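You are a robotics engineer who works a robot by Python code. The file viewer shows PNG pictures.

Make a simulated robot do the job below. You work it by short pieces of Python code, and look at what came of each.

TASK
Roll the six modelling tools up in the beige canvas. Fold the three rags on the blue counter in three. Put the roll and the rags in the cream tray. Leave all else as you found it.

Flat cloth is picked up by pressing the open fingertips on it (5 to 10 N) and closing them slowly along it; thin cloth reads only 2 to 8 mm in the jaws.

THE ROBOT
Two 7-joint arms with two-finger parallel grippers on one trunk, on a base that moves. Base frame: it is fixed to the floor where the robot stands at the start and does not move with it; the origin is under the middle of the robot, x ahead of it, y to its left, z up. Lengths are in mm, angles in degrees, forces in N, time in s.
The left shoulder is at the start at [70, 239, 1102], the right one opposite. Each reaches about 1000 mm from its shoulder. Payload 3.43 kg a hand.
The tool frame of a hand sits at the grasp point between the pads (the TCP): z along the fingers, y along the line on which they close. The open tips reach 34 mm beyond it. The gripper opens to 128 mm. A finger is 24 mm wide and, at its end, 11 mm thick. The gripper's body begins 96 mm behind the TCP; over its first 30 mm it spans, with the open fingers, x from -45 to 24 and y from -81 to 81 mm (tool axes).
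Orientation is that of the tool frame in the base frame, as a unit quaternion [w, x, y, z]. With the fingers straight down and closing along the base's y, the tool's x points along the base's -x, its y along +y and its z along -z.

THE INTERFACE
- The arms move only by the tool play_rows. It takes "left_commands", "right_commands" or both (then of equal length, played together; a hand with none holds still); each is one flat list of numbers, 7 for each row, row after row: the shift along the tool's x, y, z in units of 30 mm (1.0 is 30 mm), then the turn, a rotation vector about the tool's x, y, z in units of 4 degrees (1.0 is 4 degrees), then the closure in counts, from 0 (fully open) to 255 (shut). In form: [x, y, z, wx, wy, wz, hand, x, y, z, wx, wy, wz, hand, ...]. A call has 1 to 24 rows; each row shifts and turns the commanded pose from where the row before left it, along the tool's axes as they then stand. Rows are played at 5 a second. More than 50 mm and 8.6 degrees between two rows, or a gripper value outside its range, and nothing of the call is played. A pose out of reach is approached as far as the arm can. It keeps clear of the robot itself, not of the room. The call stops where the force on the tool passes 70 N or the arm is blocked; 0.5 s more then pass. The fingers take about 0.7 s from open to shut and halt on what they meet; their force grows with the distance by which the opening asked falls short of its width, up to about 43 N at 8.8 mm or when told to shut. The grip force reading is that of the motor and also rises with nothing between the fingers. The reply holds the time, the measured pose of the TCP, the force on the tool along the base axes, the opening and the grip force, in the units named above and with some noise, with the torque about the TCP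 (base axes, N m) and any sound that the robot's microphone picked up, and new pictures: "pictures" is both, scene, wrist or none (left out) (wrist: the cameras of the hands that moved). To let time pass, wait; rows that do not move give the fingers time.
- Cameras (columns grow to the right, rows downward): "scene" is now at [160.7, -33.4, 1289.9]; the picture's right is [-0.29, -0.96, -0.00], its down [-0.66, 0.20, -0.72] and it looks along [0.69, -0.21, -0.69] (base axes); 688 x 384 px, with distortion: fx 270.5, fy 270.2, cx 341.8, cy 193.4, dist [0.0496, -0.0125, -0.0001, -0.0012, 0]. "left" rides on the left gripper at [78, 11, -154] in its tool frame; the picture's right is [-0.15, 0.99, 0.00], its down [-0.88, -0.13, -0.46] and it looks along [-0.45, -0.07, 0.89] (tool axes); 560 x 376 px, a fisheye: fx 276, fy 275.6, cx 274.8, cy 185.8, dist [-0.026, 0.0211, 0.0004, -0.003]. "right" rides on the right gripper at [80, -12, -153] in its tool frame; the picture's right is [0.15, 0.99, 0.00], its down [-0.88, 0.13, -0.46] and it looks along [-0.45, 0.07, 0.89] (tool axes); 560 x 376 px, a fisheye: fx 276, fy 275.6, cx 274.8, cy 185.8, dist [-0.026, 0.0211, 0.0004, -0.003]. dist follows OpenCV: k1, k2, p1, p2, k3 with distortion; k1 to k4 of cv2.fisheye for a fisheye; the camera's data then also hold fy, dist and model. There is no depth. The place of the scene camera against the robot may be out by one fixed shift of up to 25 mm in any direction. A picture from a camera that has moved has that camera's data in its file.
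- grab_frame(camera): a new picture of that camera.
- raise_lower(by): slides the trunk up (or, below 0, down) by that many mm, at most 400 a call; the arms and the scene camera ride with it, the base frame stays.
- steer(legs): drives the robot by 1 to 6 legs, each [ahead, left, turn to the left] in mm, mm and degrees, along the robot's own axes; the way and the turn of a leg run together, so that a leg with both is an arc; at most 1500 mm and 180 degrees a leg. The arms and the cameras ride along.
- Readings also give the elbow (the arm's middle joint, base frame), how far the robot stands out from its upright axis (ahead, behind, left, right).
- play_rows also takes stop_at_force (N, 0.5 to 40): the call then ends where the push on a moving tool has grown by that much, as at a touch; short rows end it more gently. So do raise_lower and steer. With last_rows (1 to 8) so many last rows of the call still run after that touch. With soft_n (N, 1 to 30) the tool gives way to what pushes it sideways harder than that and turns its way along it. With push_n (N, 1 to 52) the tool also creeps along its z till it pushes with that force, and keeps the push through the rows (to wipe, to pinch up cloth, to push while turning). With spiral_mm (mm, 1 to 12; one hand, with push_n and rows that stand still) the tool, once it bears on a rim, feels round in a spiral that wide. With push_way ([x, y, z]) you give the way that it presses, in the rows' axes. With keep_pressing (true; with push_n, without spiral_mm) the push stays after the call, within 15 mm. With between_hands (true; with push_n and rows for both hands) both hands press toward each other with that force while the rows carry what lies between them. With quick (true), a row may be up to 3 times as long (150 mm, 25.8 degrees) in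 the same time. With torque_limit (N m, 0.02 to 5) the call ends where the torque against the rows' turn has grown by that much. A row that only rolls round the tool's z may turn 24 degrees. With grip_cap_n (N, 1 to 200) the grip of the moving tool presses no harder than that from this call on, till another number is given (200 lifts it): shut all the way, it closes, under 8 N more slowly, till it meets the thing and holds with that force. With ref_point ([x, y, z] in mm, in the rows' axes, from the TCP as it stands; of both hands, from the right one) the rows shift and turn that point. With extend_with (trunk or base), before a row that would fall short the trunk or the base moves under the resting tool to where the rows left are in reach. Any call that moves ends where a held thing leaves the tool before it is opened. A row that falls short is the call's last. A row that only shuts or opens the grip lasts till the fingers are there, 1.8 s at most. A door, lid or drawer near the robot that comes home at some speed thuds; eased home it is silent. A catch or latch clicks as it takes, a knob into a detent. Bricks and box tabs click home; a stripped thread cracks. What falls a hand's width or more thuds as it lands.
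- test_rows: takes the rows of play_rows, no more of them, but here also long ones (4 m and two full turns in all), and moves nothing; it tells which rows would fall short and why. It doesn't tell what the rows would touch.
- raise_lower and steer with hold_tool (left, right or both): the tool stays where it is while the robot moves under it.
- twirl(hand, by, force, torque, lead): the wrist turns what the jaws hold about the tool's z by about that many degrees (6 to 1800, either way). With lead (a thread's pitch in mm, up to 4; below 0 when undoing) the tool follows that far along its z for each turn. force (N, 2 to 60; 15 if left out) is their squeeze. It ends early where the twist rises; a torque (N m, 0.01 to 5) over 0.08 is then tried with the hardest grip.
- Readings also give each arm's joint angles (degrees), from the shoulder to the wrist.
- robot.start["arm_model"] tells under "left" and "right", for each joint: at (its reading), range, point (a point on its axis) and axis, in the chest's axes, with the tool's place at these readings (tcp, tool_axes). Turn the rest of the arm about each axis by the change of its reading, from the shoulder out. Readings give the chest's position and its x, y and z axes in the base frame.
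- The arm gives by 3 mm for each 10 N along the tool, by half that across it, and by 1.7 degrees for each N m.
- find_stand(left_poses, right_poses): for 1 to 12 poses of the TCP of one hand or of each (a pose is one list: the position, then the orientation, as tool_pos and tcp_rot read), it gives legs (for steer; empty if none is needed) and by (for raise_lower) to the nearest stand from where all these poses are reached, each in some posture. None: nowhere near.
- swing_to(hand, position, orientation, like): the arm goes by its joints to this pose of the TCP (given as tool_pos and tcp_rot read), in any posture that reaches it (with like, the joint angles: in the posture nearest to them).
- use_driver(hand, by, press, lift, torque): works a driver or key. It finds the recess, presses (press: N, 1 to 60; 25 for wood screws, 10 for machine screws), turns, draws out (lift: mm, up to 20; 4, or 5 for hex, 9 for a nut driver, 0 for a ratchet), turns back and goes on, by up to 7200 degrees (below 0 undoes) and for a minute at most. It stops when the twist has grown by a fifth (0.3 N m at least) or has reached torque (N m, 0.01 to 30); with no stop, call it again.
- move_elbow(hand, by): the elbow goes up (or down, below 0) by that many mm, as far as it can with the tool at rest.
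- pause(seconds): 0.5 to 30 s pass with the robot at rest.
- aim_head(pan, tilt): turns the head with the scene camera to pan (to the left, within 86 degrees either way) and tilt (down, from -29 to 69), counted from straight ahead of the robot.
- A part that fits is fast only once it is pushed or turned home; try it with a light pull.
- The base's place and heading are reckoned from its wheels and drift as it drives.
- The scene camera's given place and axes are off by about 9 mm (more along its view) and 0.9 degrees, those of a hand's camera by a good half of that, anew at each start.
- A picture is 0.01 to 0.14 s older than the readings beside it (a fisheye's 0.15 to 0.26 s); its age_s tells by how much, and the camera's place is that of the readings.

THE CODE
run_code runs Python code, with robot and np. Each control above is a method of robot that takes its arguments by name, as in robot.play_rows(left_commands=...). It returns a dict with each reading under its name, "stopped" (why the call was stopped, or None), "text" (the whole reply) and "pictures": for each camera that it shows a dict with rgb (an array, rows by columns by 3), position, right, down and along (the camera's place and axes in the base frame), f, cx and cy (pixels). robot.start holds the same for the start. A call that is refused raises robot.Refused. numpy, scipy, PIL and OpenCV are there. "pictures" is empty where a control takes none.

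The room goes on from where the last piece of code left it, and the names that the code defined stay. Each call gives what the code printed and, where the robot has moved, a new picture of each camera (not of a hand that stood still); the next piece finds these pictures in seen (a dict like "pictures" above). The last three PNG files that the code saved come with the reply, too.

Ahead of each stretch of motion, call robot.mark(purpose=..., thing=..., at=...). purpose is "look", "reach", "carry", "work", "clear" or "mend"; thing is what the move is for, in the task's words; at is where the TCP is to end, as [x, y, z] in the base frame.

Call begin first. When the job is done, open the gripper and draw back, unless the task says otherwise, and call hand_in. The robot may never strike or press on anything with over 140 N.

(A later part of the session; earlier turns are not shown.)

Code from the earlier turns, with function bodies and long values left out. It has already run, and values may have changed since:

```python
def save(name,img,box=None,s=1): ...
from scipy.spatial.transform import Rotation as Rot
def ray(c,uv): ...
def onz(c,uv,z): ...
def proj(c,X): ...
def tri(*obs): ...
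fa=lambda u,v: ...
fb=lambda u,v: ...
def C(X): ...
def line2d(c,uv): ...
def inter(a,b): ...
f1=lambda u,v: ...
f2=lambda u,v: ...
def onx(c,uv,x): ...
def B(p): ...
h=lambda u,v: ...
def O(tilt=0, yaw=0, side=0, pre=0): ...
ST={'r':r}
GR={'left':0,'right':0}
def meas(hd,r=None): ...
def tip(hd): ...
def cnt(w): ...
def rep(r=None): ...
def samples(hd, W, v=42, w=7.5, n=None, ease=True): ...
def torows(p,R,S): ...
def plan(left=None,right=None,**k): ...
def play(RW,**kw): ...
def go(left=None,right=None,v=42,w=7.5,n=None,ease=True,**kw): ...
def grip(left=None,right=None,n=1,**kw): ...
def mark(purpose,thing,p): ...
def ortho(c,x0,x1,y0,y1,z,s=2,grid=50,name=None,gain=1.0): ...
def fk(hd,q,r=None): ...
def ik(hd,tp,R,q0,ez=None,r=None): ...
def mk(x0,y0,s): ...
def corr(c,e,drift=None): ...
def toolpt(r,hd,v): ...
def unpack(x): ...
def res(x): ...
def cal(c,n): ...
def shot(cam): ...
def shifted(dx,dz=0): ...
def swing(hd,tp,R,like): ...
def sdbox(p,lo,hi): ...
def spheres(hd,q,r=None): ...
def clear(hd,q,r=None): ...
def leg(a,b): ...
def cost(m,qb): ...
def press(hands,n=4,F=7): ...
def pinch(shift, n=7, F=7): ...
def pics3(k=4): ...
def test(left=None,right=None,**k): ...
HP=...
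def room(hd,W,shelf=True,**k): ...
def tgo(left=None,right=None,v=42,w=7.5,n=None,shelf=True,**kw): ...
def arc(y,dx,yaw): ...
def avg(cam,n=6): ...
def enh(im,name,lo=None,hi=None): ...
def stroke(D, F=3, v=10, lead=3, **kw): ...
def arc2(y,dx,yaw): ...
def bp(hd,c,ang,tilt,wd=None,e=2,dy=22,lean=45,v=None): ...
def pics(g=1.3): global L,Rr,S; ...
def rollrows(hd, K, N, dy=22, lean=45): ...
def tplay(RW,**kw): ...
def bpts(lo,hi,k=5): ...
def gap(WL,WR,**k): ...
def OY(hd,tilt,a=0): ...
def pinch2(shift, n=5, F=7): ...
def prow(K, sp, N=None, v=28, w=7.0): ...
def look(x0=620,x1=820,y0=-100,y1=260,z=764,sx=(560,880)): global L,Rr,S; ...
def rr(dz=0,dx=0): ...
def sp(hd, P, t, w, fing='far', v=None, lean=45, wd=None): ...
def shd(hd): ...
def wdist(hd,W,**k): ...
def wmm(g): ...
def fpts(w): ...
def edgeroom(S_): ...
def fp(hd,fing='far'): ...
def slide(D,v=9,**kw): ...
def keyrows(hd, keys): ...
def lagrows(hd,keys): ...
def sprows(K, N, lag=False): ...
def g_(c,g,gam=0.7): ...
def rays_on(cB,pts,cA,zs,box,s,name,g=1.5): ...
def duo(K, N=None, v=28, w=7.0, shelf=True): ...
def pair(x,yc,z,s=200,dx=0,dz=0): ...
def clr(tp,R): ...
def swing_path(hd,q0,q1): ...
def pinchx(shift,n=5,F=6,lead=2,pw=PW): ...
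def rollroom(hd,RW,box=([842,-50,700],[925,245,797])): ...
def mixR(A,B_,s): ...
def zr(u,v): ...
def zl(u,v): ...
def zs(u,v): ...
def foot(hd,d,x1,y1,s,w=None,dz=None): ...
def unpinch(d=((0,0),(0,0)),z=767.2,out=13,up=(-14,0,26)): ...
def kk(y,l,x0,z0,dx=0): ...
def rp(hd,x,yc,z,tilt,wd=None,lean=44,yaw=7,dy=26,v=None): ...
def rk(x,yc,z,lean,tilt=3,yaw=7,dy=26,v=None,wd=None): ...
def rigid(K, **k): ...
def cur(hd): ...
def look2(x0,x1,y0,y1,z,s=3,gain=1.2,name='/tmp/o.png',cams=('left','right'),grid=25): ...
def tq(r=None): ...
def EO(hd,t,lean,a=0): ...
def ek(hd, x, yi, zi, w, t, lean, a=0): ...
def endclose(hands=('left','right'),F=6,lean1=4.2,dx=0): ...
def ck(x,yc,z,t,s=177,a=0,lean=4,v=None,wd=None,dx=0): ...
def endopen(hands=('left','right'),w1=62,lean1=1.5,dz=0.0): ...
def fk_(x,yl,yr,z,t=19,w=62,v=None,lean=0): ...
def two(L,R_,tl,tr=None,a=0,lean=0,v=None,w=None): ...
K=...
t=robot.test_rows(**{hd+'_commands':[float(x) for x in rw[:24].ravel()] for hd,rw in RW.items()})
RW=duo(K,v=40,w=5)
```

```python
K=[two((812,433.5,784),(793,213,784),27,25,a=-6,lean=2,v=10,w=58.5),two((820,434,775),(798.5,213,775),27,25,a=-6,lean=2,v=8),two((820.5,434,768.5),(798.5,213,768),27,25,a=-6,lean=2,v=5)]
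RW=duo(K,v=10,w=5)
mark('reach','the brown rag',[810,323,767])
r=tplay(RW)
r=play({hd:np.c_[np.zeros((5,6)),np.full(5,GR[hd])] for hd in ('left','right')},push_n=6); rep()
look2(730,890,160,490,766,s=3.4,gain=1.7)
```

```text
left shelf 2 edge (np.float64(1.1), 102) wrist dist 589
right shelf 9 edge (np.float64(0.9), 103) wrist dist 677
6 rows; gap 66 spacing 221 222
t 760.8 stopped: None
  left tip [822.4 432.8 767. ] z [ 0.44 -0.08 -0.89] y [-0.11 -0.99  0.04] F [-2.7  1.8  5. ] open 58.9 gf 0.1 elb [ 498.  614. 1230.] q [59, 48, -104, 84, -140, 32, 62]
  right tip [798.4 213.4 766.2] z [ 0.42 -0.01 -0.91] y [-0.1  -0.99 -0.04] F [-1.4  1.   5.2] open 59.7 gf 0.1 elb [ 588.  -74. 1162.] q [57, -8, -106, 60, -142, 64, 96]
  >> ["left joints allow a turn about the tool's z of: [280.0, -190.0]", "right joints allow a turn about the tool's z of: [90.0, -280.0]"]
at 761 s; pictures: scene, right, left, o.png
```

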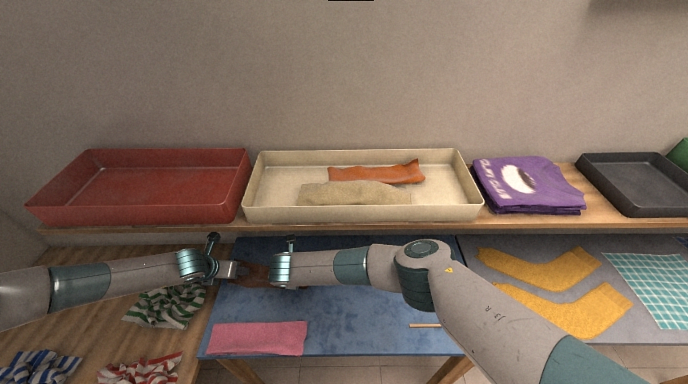

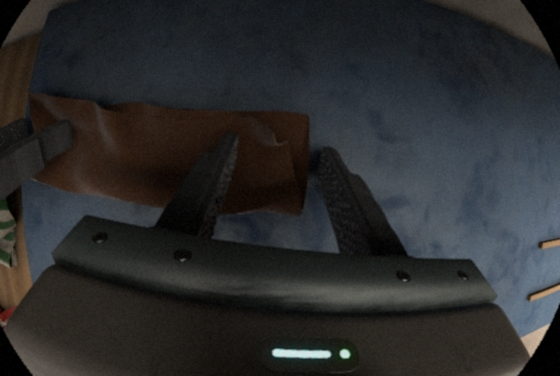

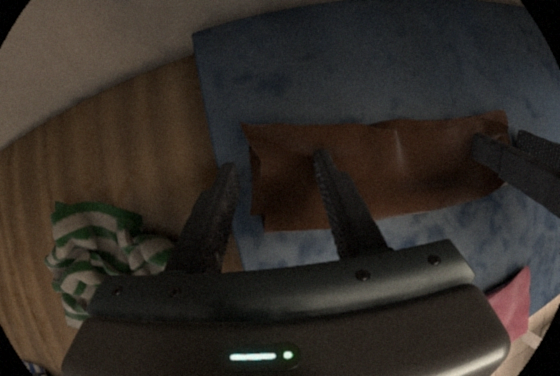

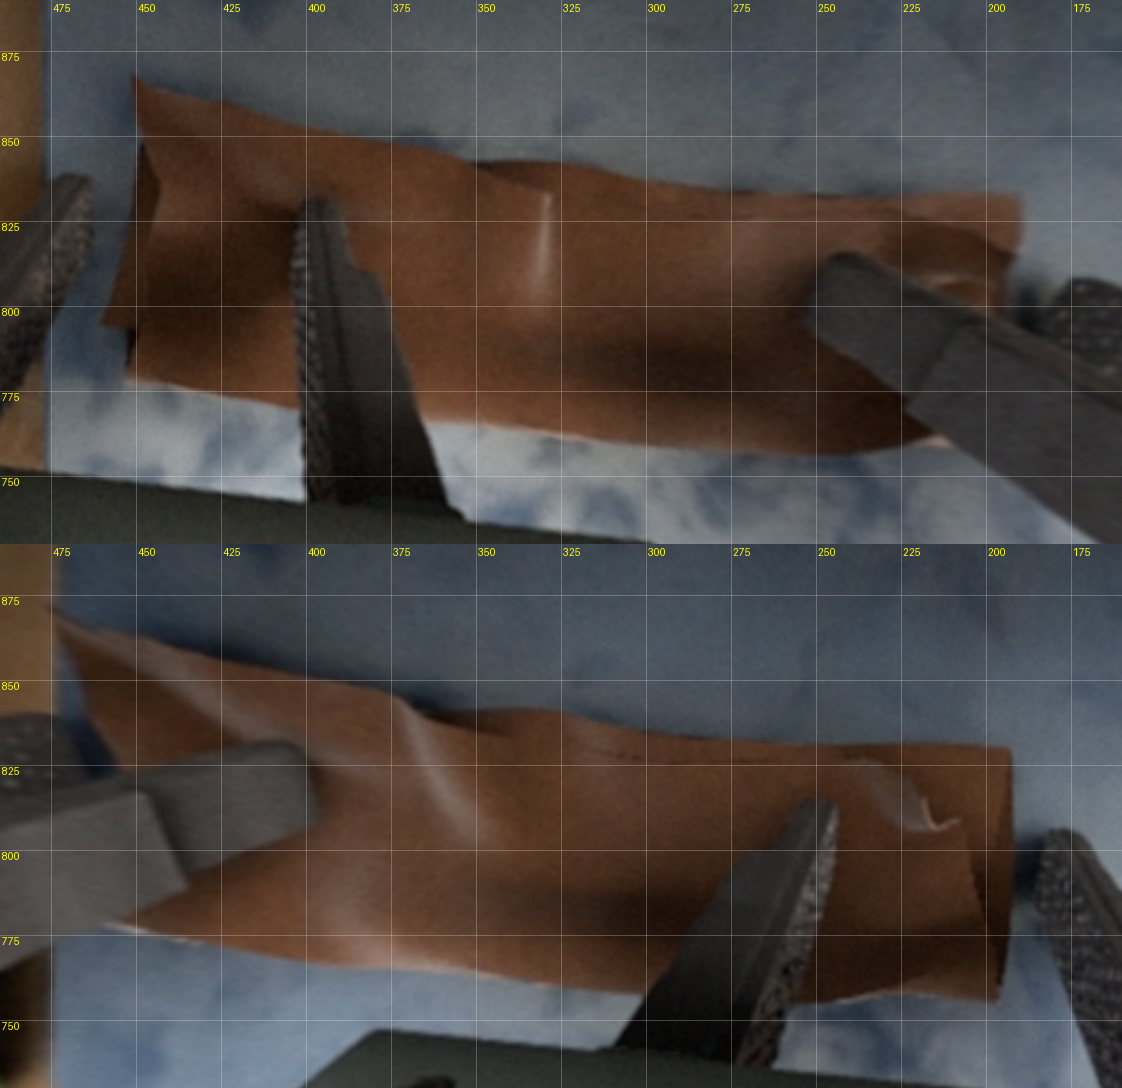

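```python
RW=endclose()
mark('reach','the brown rag',[810,323,766])
r=tplay(RW,push_n=6,grip_cap_n=200); rep()
look2(730,890,160,490,770,s=3.4,gain=1.7)
```

```text
left edge room (np.float64(-0.4), 98)
right edge room (np.float64(-0.8), 99)
t 768.2 stopped: None
  left tip [820.8 407.  767.7] z [ 0.45 -0.11 -0.89] y [-0.1  -0.99  0.07] F [-1.5  2.5  6.8] open 9.0 gf 28.9 elb [ 499.  608. 1221.] q [57, 48, -102, 85, -141, 33, 64]
  right tip [802.6 239.  766.9] z [ 0.42  0.02 -0.91] y [-0.11 -0.99 -0.07] F [-0.4  0.1  5.7] open 9.0 gf 23.7 elb [ 581.  -54. 1160.] q [56, -11, -105, 55, -142, 62, 95]
  >> ["left joints allow a turn about the tool's z of: [280.0, -190.0]", "right joints allow a turn about the tool's z of: [90.0, -280.0]"]
at 768 s; pictures: scene, right, left, o.png
```

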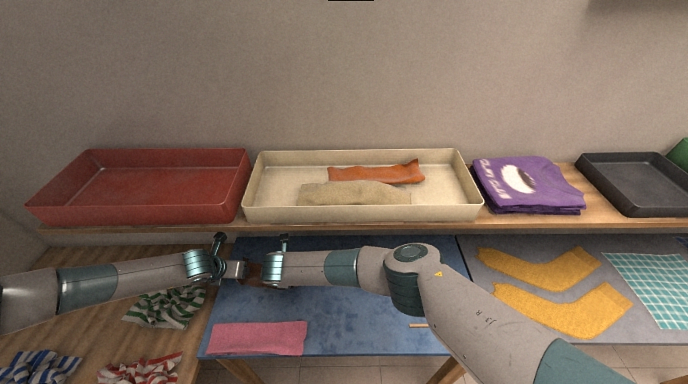

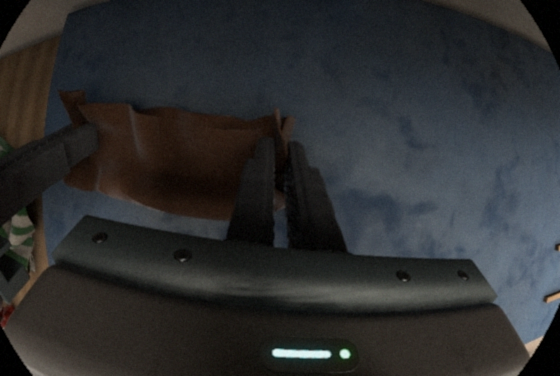

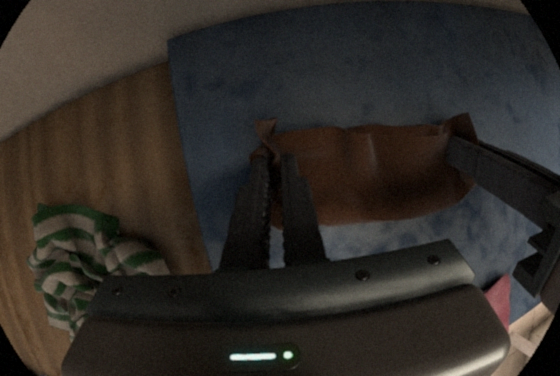

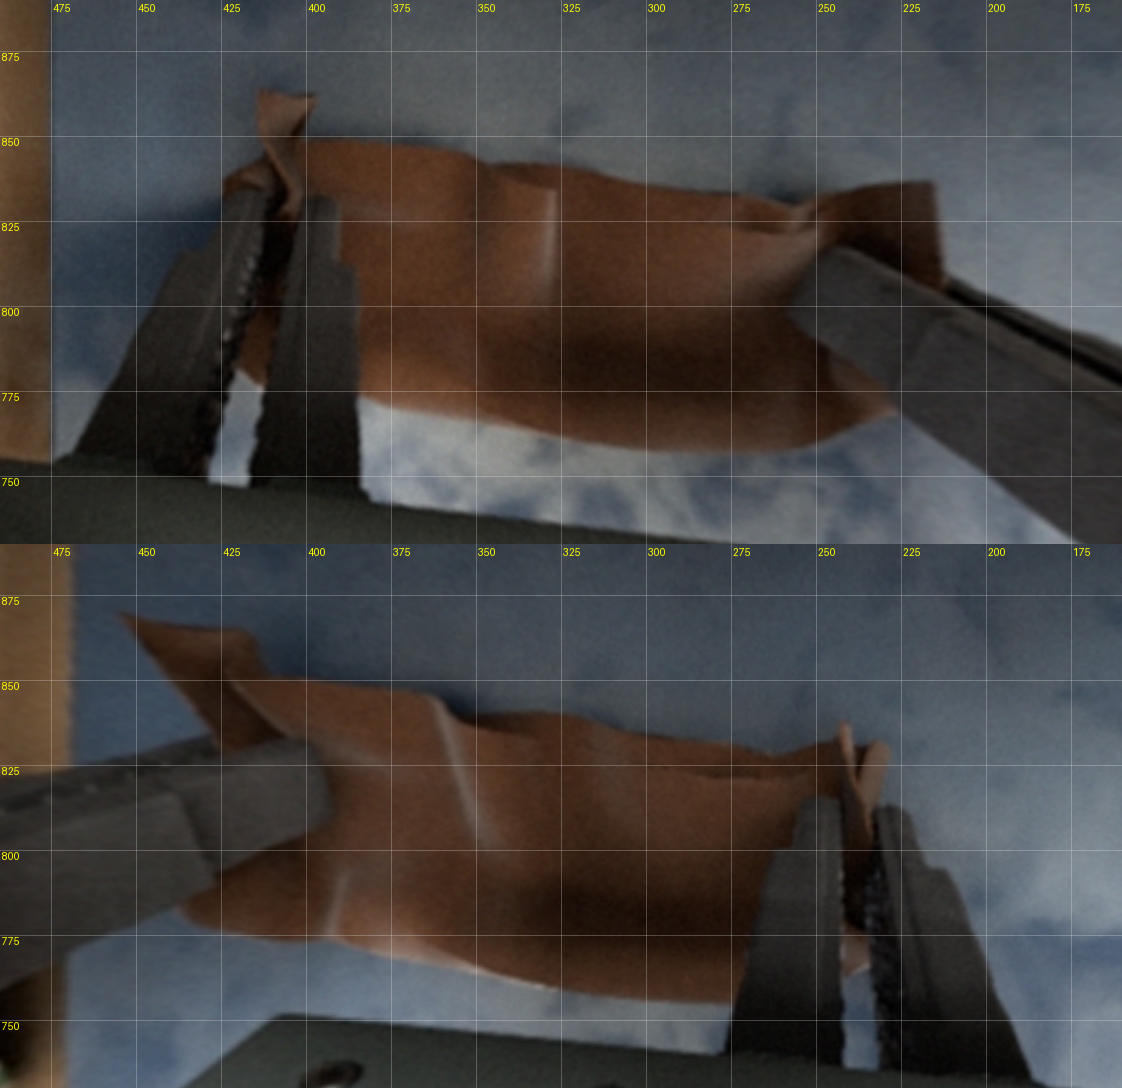

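```python
def bk(x,yc,z,t,a,v=None,s=169): return ck(x,yc,z,t,s=s,a=a,lean=4.2,v=v)
K=[bk(807,322.5,776,26,-6,v=7),bk(783,316,794,26,-6,v=18),bk(738,298,820,26,-5,v=28),bk(696,255,885,25,-3,v=32)]
RW=duo(K,v=30,w=4)
mark('carry','the brown rag',[696,255,885])
r=tplay(RW,grip_cap_n=12); rep()
c=avg('scene',4); save('/tmp/scene_a.png',np.clip(c['rgb']*1.3,0,255).astype(np.uint8),box=(170,230,350,360),s=6)
for cam in ('left','right'):
    c=avg(cam,6); save(f'/tmp/{cam}_a.png',np.clip(c['rgb']*1.7,0,255).astype(np.uint8),box=(0,40,560,280),s=2.4)
```

```text
left shelf 1 edge (np.float64(3.4), 101) wrist dist 441
right shelf 14 edge (np.float64(3.3), 101) wrist dist 537
9 rows; gap 21 spacing 169 169
t 771.4 stopped: None
  left tip [700.3 339.  882.7] z [ 0.42 -0.1  -0.9 ] y [-0.06 -1.    0.08] F [-0.6  2.5 -0.9] open 8.2 gf 25.7 elb [ 459.  653. 1252.] q [58, 57, -97, 122, -150, 60, 79]
  right tip [691.4 170.5 882.9] z [ 0.43  0.04 -0.9 ] y [-0.05 -1.   -0.07] F [-0.2  1.2  1. ] open 8.6 gf 23.5 elb [ 622. -170. 1199.] q [64, 5, -105, 102, -145, 85, 110]
  >> ["left joints allow a turn about the tool's z of: [290.0, -160.0]", "right joints allow a turn about the tool's z of: [90.0, -320.0]"]
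at 771 s; pictures: scene, right, left, scene_a.png, left_a.png, right_a.png
```

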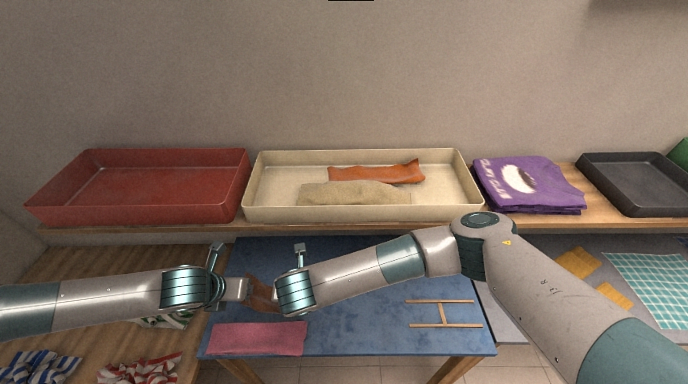

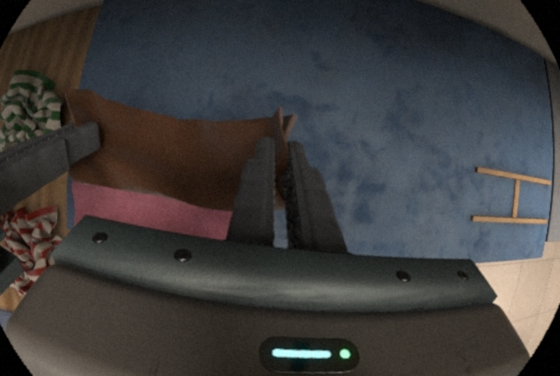

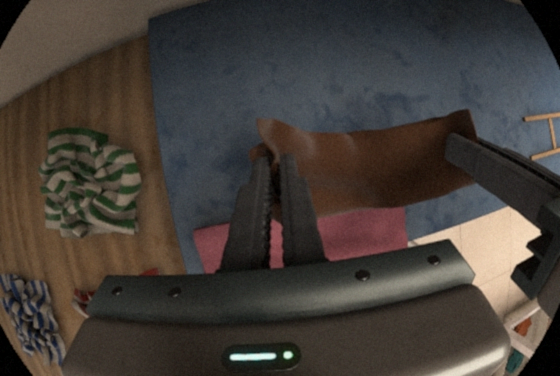

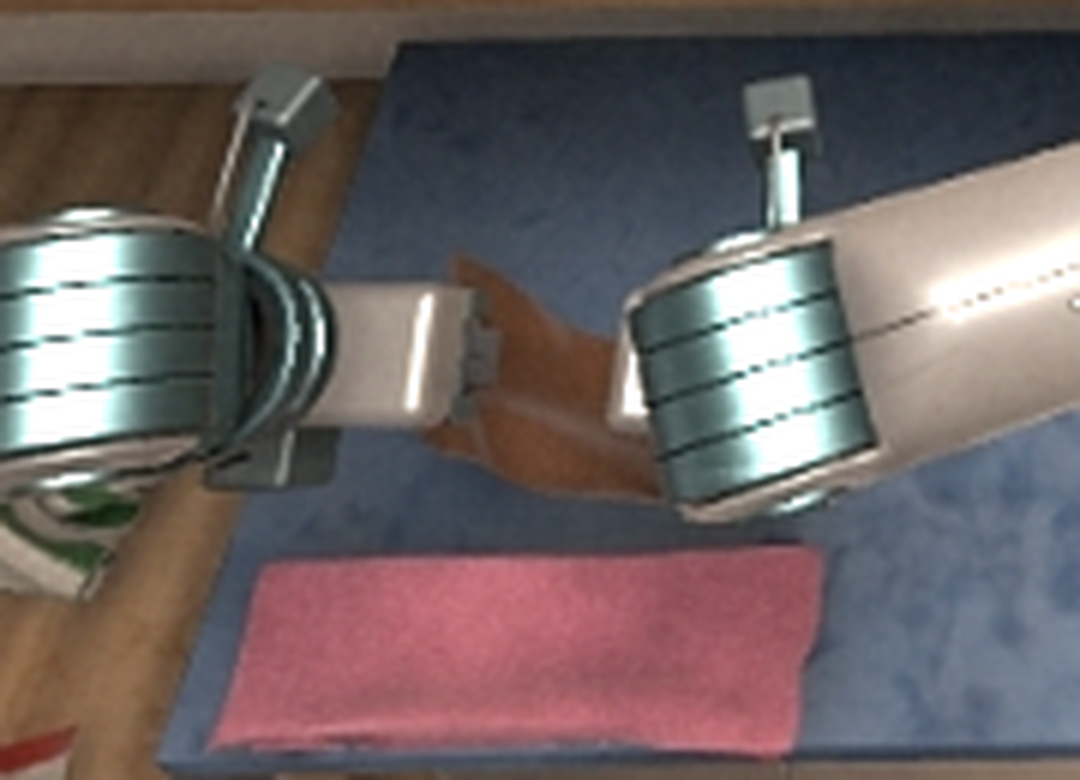

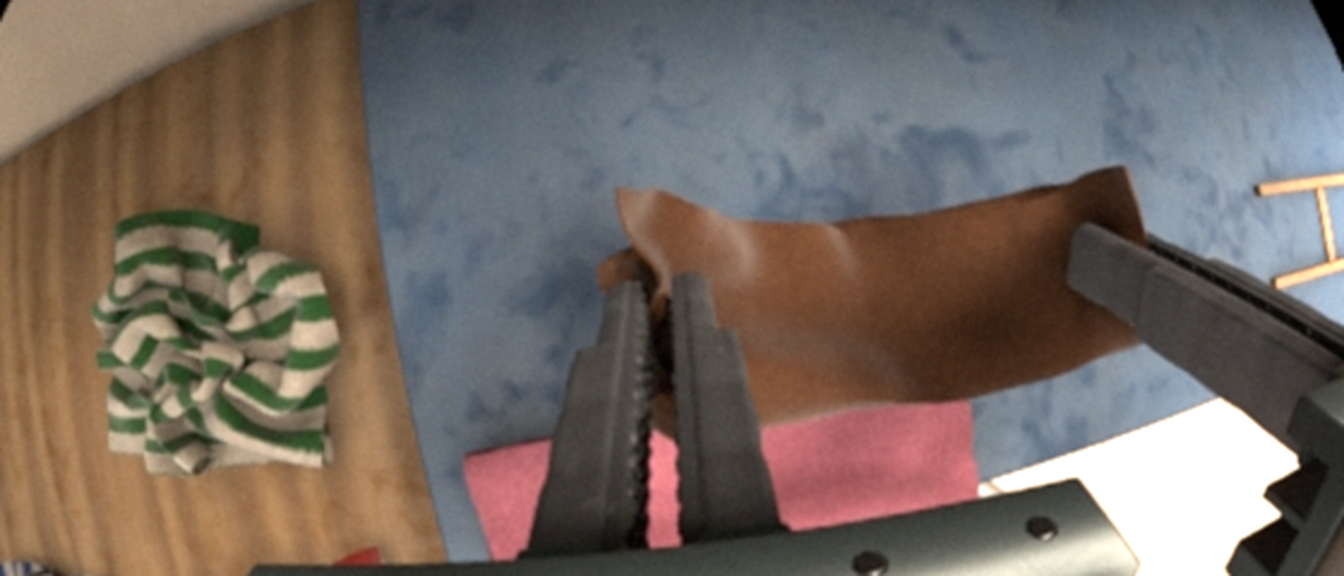

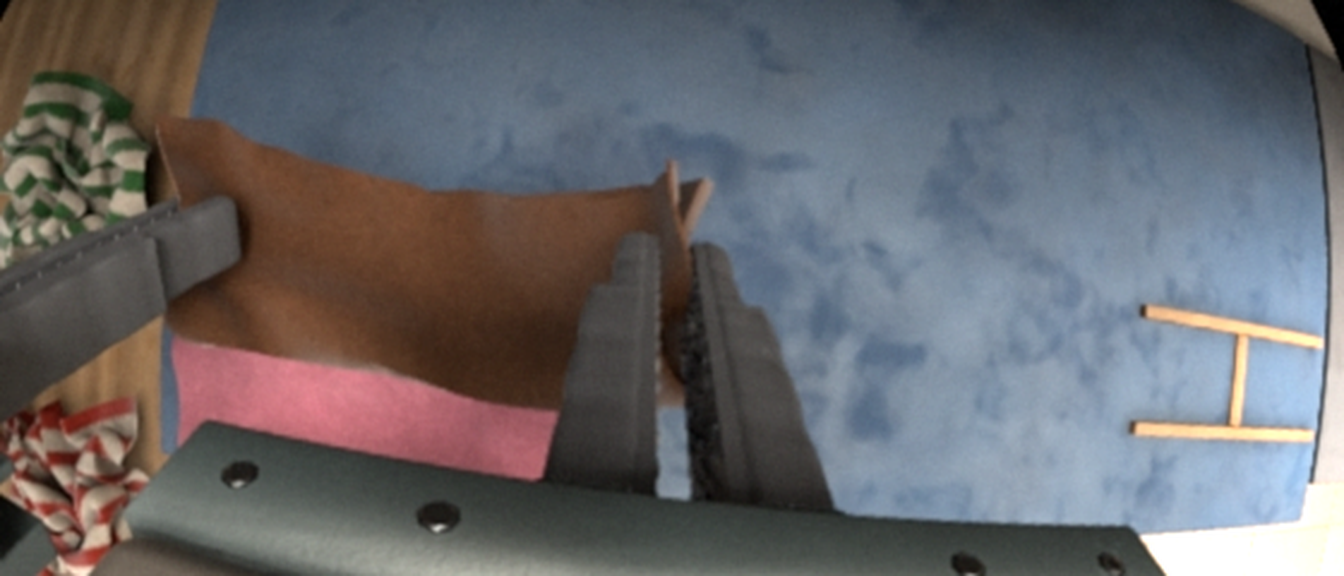

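```python
K=[bk(688,150,1010,23,-2,v=40,s=172),bk(690,72,1120,26,-1,v=38,s=174),bk(712,46,1212,30,0,v=32,s=174),bk(792,24,1230,28,0,v=32,s=174),bk(878,12,1200,25,0,v=28,s=174),bk(914,10,1160,23,0,v=18,s=174)]
RW=duo(K,v=34,w=4)
mark('carry','the brown rag',[914,10,1160])
r=tplay(RW); rep()
look2(800,980,-170,170,1145,s=3,gain=1.3)
cS=avg('scene',10)
save('/tmp/scene_a.png',np.clip(cS['rgb']*1.2,0,255).astype(np.uint8),box=(300,135,440,205),s=9)
```

```text
left shelf 21 edge (np.float64(132.9), 231) wrist dist 362
right shelf 32 edge (np.float64(133.1), 232) wrist dist 349
21 rows; gap 23 spacing 169 174
t 777.1 stopped: None
  left tip [ 915.9   97.9 1158.3] z [ 0.39 -0.06 -0.92] y [ 0.   -1.    0.07] F [-0.2  2.  -0.3] open 8.2 gf 25.1 elb [ 657.  418. 1384.] q [88, 18, -85, 88, -112, 83, 71]
  right tip [ 914.2  -77.9 1158.7] z [ 0.39  0.07 -0.92] y [ 0.   -1.   -0.08] F [0.3 1.2 1.2] open 8.6 gf 23.5 elb [ 613. -378. 1390.] q [89, 34, -86, 96, -110, 78, 64]
  >> ["left joints allow a turn about the tool's z of: [240.0, -130.0]", "right joints allow a turn about the tool's z of: [130.0, -240.0]"]
at 777 s; pictures: scene, right, left, o.png, scene_a.png
```

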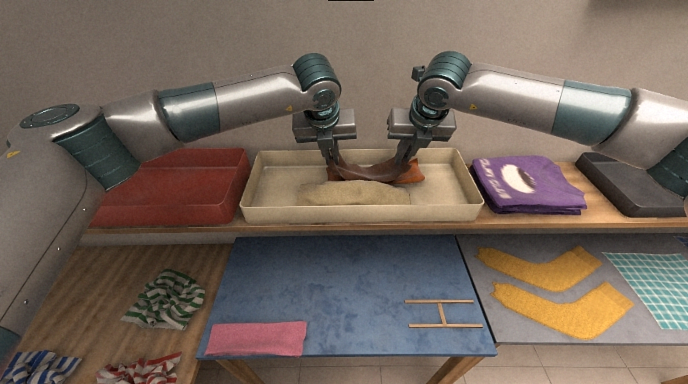

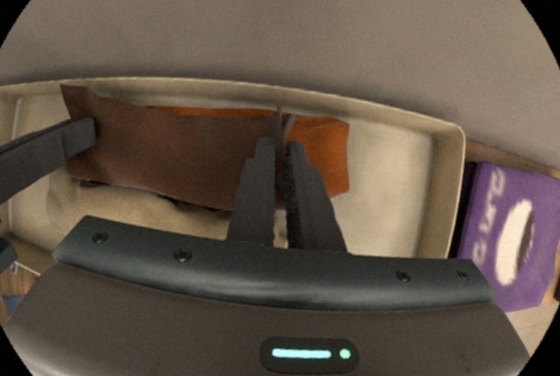

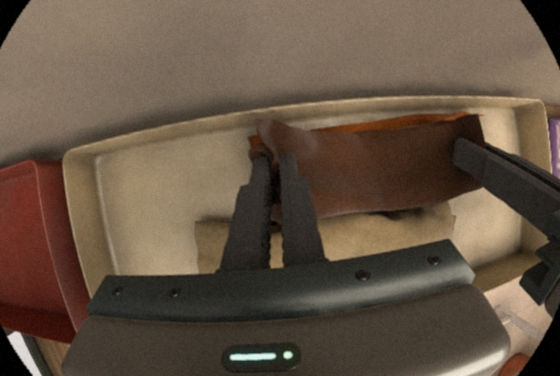

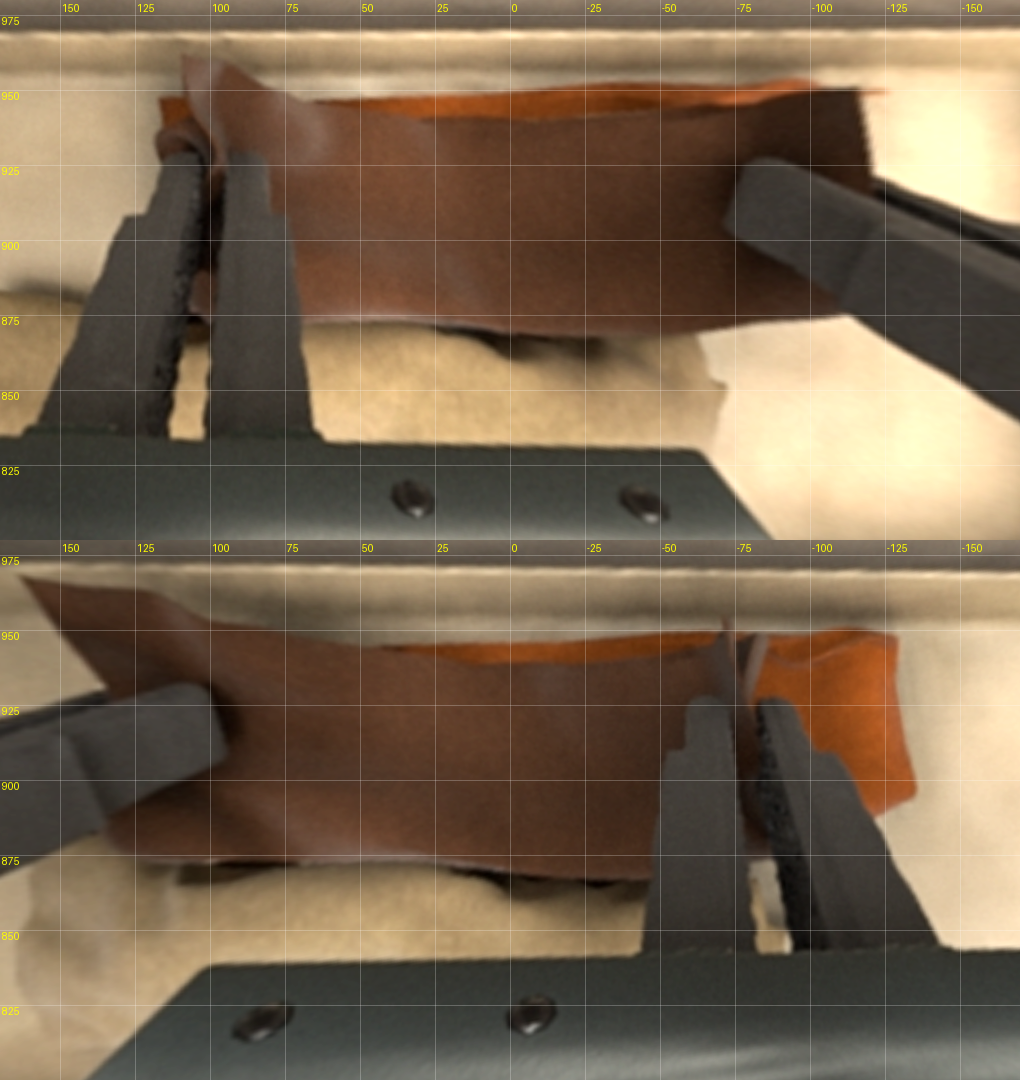

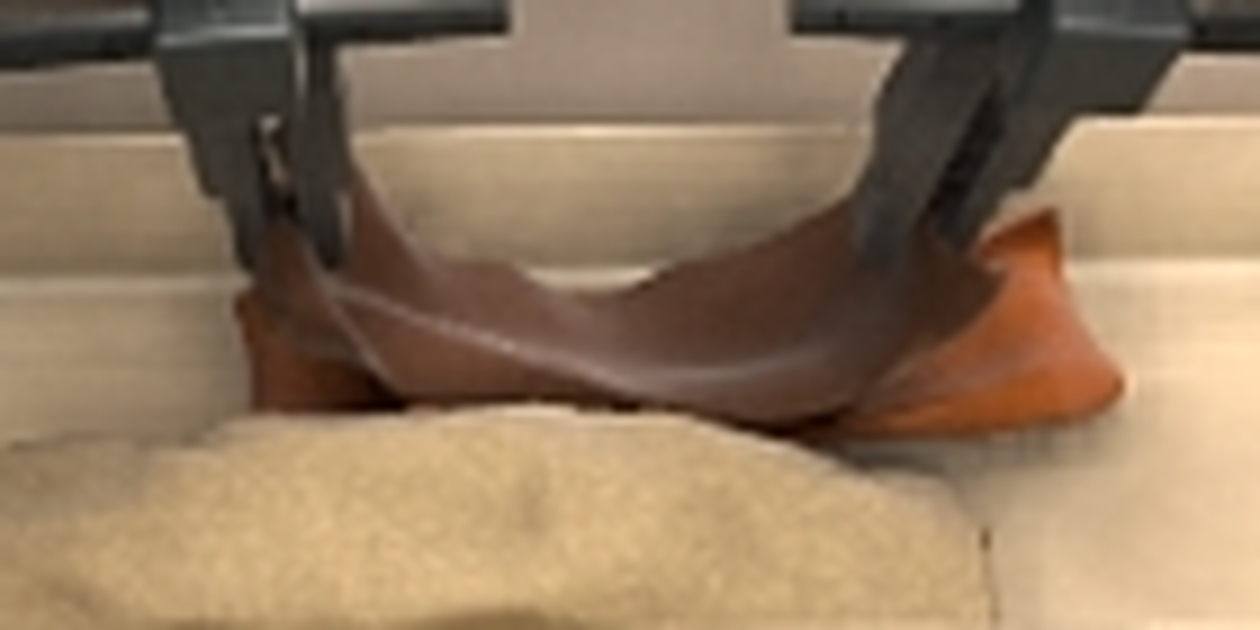

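```python
RW=duo([ck(914,10,1135,23,s=185,lean=4.2,v=7,dx=-3),ck(914,10,1124,23,s=188,lean=4.2,v=5,dx=-4),ck(914,10,1113,23,s=188,lean=4.2,v=3,dx=-4)],v=5,w=4,shelf=False)
mark('carry','the brown rag',[914,10,1117])
r=tplay(RW,stop_at_force=3.5); rep(); GR['left']=GR['right']=255
look2(800,980,-170,170,1120,s=3,gain=1.3)
cS=avg('scene',10)
save('/tmp/scene_a.png',np.clip(cS['rgb']*1.2,0,255).astype(np.uint8),box=(300,135,440,205),s=9)
```

```text
left shelf 44 edge (np.float64(346.9), 448) wrist dist 597
right shelf 44 edge (np.float64(346.9), 448) wrist dist 570
11 rows; gap 31 spacing 178 188
STOP stopped in row 11 (left hand): the force on the tool changed by as much as was asked; the commanded pose now lies on the row's line, as far along as the tool got
t 780.1 stopped: stopped in row 11 (left hand): the force on the tool changed by as much as was asked; the commanded pose now lies on the row's line, as far along as the tool got
  left tip [ 912.3  104.  1116.5] z [ 0.39 -0.07 -0.92] y [ 0.   -1.    0.08] F [-1.6  1.3  0.7] open 8.2 gf 25.1 elb [ 652.  427. 1358.] q [84, 20, -86, 90, -116, 80, 72]
  right tip [ 916.1  -84.1 1115.7] z [ 0.38  0.06 -0.92] y [-0.01 -1.   -0.07] F [0.6 1.6 2.2] open 9.0 gf 23.9 elb [ 612. -378. 1367.] q [85, 34, -87, 95, -112, 76, 64]
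  >> ["left joints allow a turn about the tool's z of: [250.0, -130.0]", "right joints allow a turn about the tool's z of: [150.0, -240.0]", "stopped in row 11 (left hand): the force on the tool changed by as much as was asked; the commanded pose now lies on the row's line, as far along as the tool got"]
at 780 s; pictures: scene, right, left, o.png, scene_a.png
```

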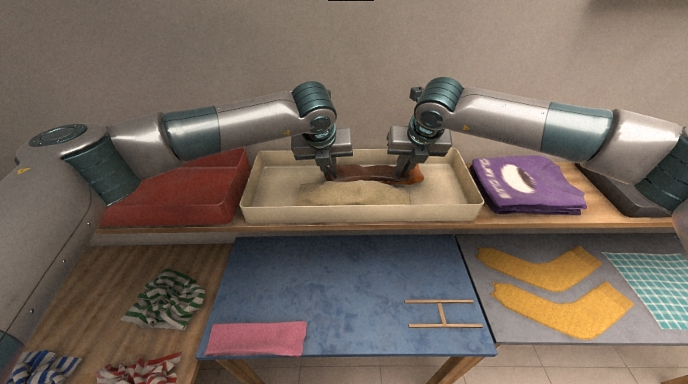

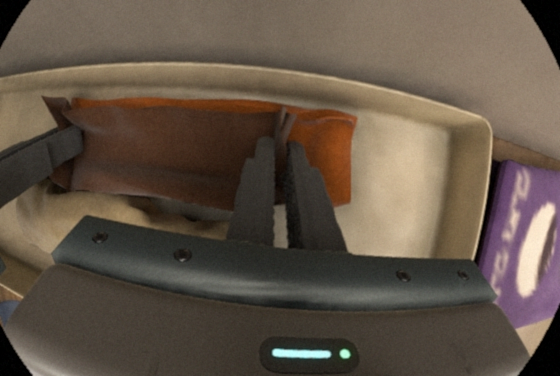

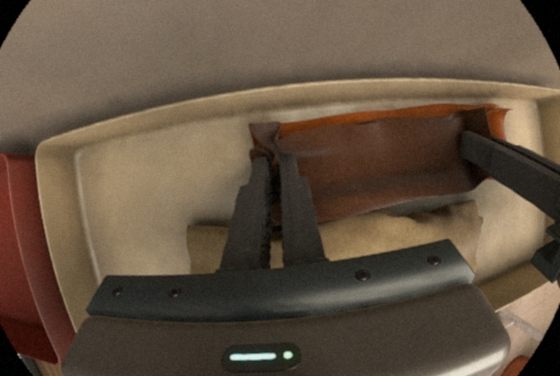

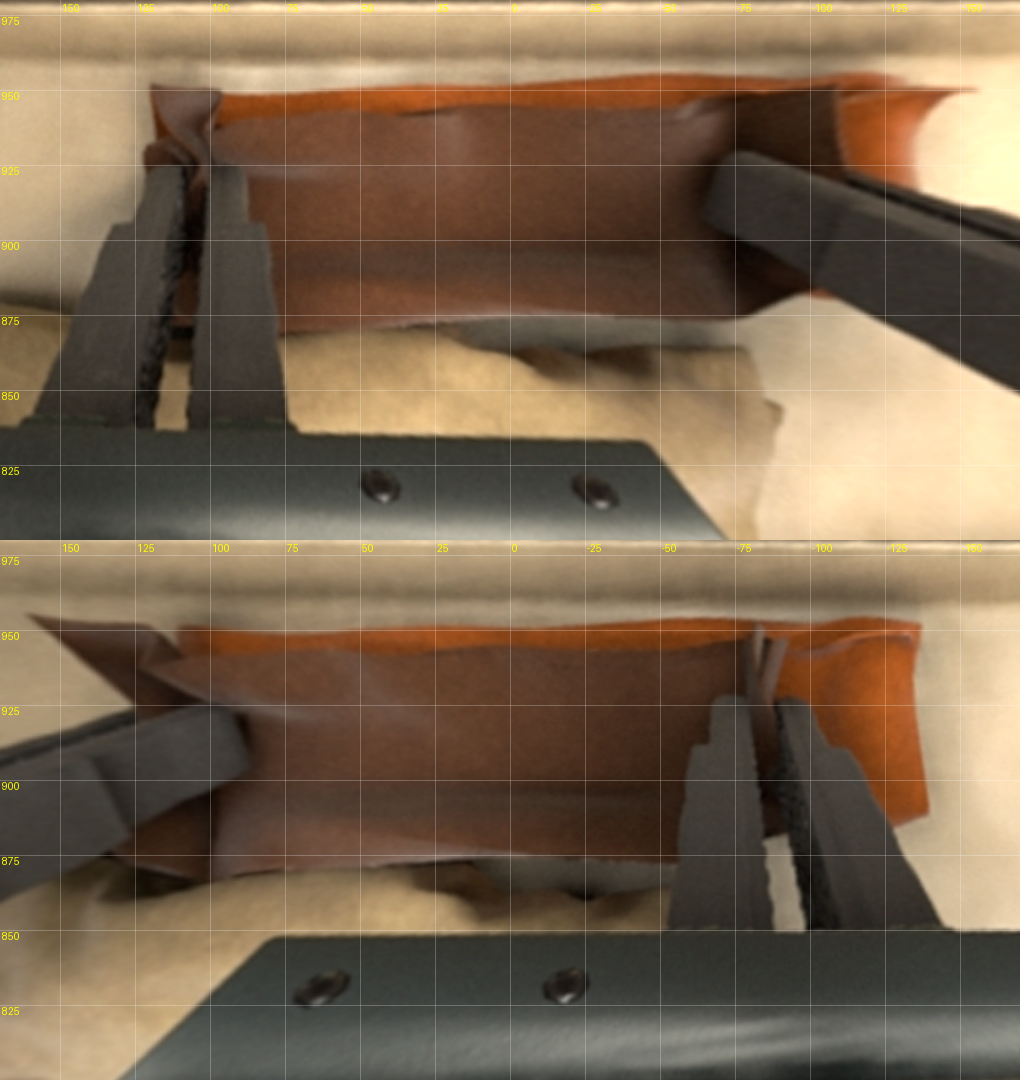

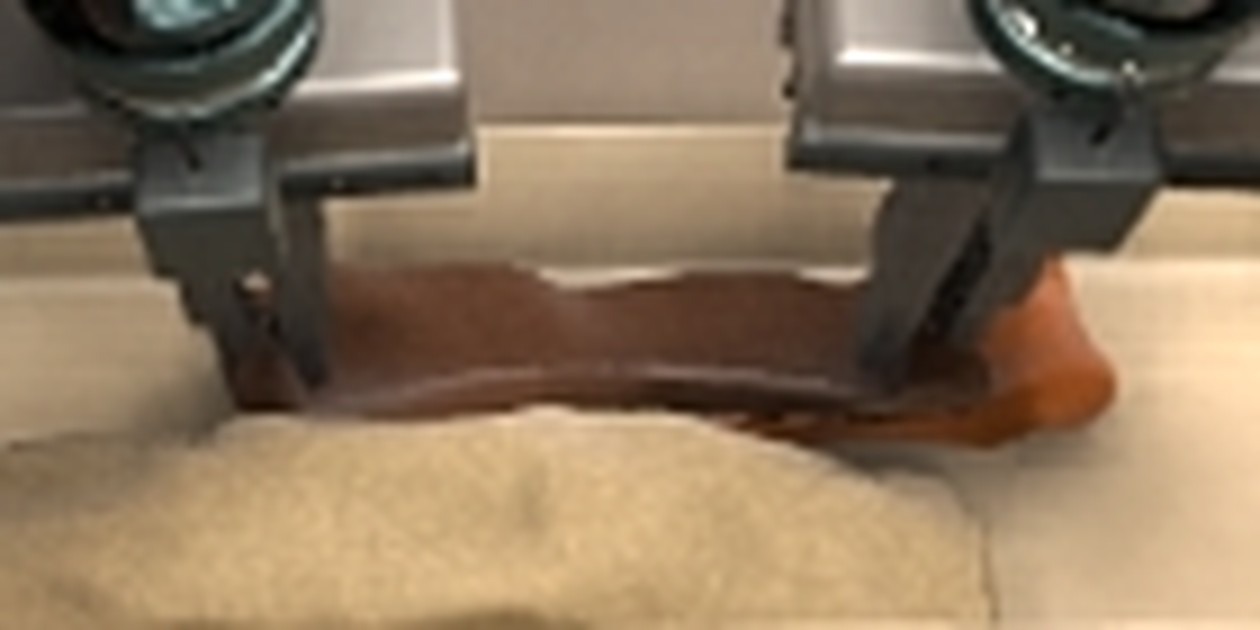

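```python
def endopen2(hands=('left','right'),w1=64,lean1=0):
    RW={}
    for hd in hands:
        s=1 if hd=='left' else -1; t0,R=cur(hd); w0=ST['r'][hd+'_opening']
        u=R.apply([0,1,0]); u=u*np.sign(u[1])*s; pin=t0-u*w0/2; l0=np.degrees(np.arcsin(-u[2])); ax=np.cross([0,0,1],u); ax/=np.linalg.norm(ax)
        keys=[]
        for w,f in zip(np.linspace(14,w1,7),[.3,.6,.85,1,1,1,1]):
            Q=Rot.from_rotvec(ax*np.radians((lean1-l0)*f)); keys.append((pin+Q.apply(u)*w/2,Q*R,w))
        RW[hd]=lagrows(hd,keys)
    return RW
RW=endopen2()
mark('clear','the brown rag',[914,10,1116])
r=tplay(RW,grip_cap_n=200); rep()
look2(800,980,-170,190,1118,s=3,gain=1.3)
cS=avg('scene',10)
save('/tmp/scene_a.png',np.clip(cS['rgb']*1.2,0,255).astype(np.uint8),box=(300,135,440,205),s=9)
```

```text
left edge room (np.float64(350.2), 453)
right edge room (np.float64(349.5), 453)
t 782.1 stopped: None
  left tip [ 911.8  131.5 1116.7] z [ 0.39 -0.   -0.92] y [-0. -1. -0.] F [-1.9  0.4  0.3] open 64.0 gf 0.4 elb [ 651.  436. 1365.] q [86, 21, -87, 90, -116, 83, 70]
  right tip [ 915.6 -111.3 1116.1] z [ 0.39 -0.   -0.92] y [-0.01 -1.   -0.  ] F [-0.   1.9  1.7] open 63.6 gf 0.0 elb [ 608. -386. 1372.] q [86, 35, -88, 95, -114, 78, 63]
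  >> ["left joints allow a turn about the tool's z of: [250.0, -140.0]", "right joints allow a turn about the tool's z of: [140.0, -240.0]"]
at 782 s; pictures: scene, right, left, o.png, scene_a.png
```

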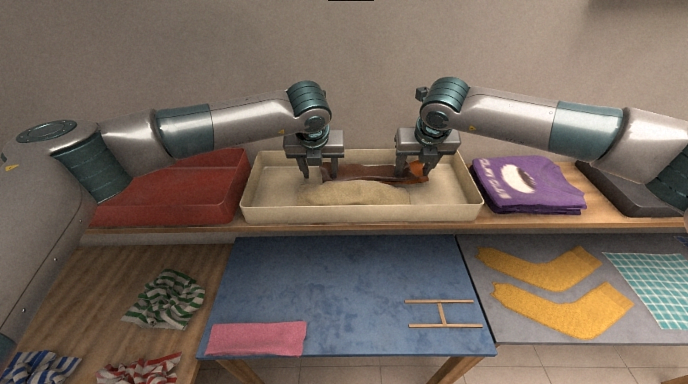

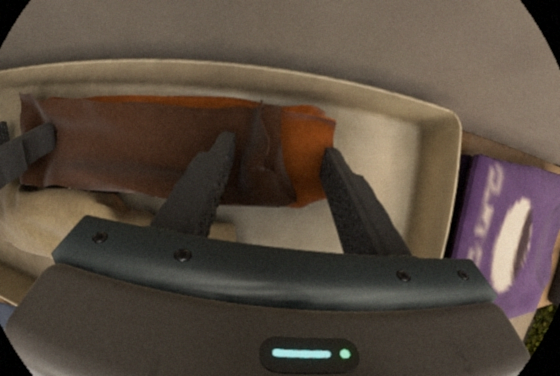

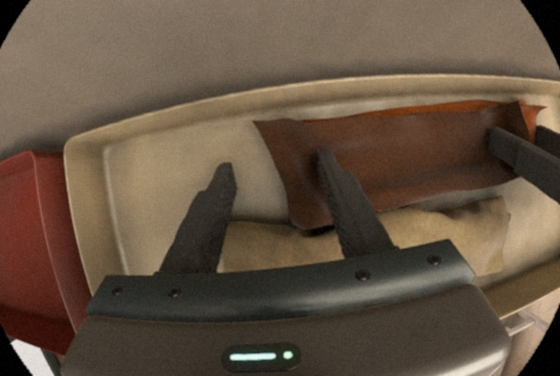

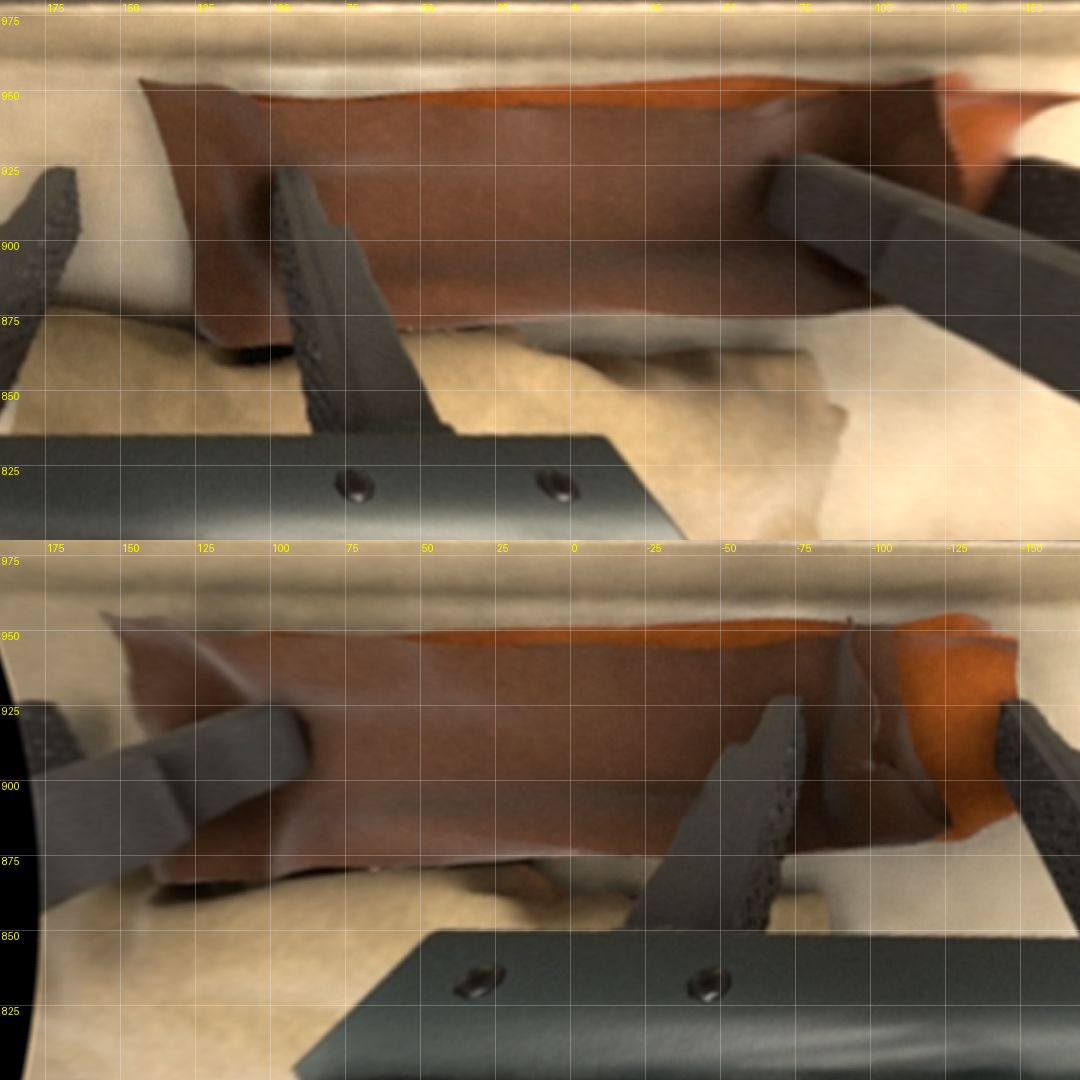

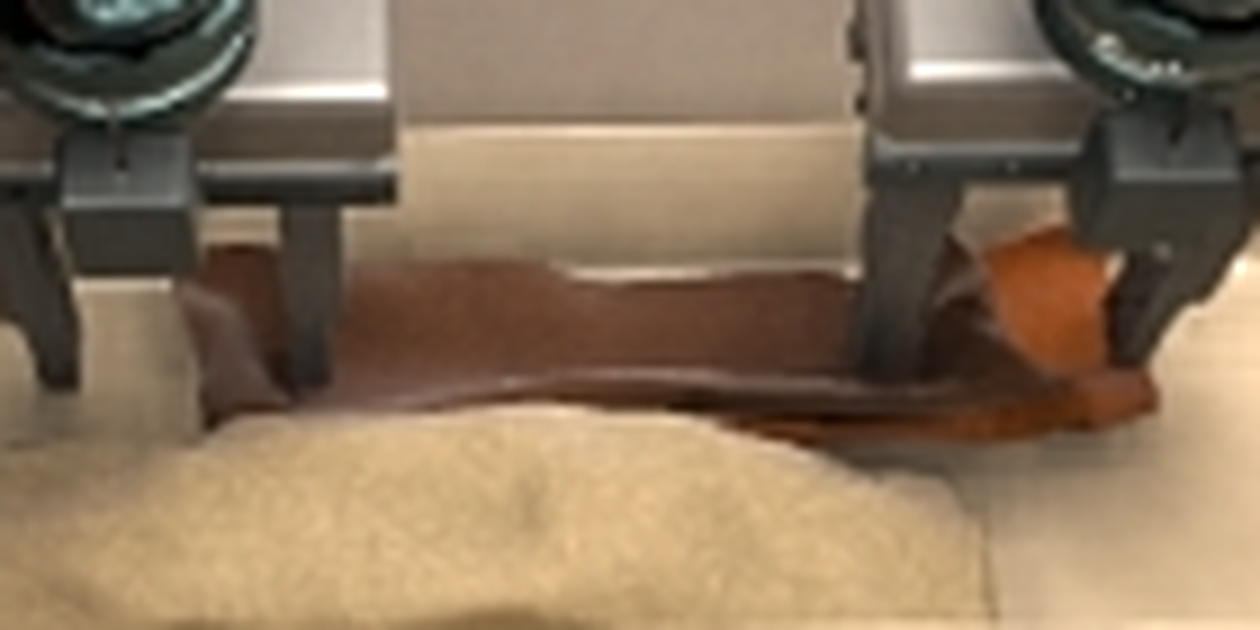

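```python
RW={}
for hd in ('left','right'):
    s=1 if hd=='left' else -1; t0,R=cur(hd)
    keys=[(t0+[0,-s*1,4],R,64),(t0+[-1,-s*4,12],R,64),(t0+[-3,-s*7,24],R,64),(t0+[-6,-s*9,36],R,64),(t0+[-8,-s*10,43],R,64)]
    RW[hd]=keyrows(hd,keys)
mark('clear','the brown rag',[906,10,1160])
r=tplay(RW); rep()
cR=avg('right',10); cL=avg('left',10); cS=avg('scene',10)
save('/tmp/right_a.png',np.clip(cR['rgb']*2.0,0,255).astype(np.uint8),box=(20,60,360,210),s=4)
save('/tmp/left_a.png',np.clip(cL['rgb']*1.8,0,255).astype(np.uint8),box=(220,75,560,225),s=4)
save('/tmp/scene_a.png',np.clip(cS['rgb']*1.3,0,255).astype(np.uint8),box=(300,140,440,205),s=9)
```

```text
left edge room (np.float64(355.4), 462)
right edge room (np.float64(354.8), 461)
t 783.6 stopped: None
  left tip [ 904.2  121.6 1159.4] z [ 0.39 -0.   -0.92] y [-0. -1. -0.] F [-2.1  1.1 -0.3] open 64.0 gf 0.0 elb [ 654.  430. 1388.] q [89, 20, -86, 91, -113, 86, 71]
  right tip [ 908.  -101.7 1158.5] z [ 0.39 -0.   -0.92] y [-0.01 -1.   -0.  ] F [0.  1.5 0.9] open 63.6 gf 0.0 elb [ 610. -383. 1393.] q [89, 35, -87, 97, -111, 82, 63]
  >> ["left joints allow a turn about the tool's z of: [240.0, -120.0]", "right joints allow a turn about the tool's z of: [130.0, -240.0]"]
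at 784 s; pictures: scene, right, left, right_a.png, left_a.png, scene_a.png
```

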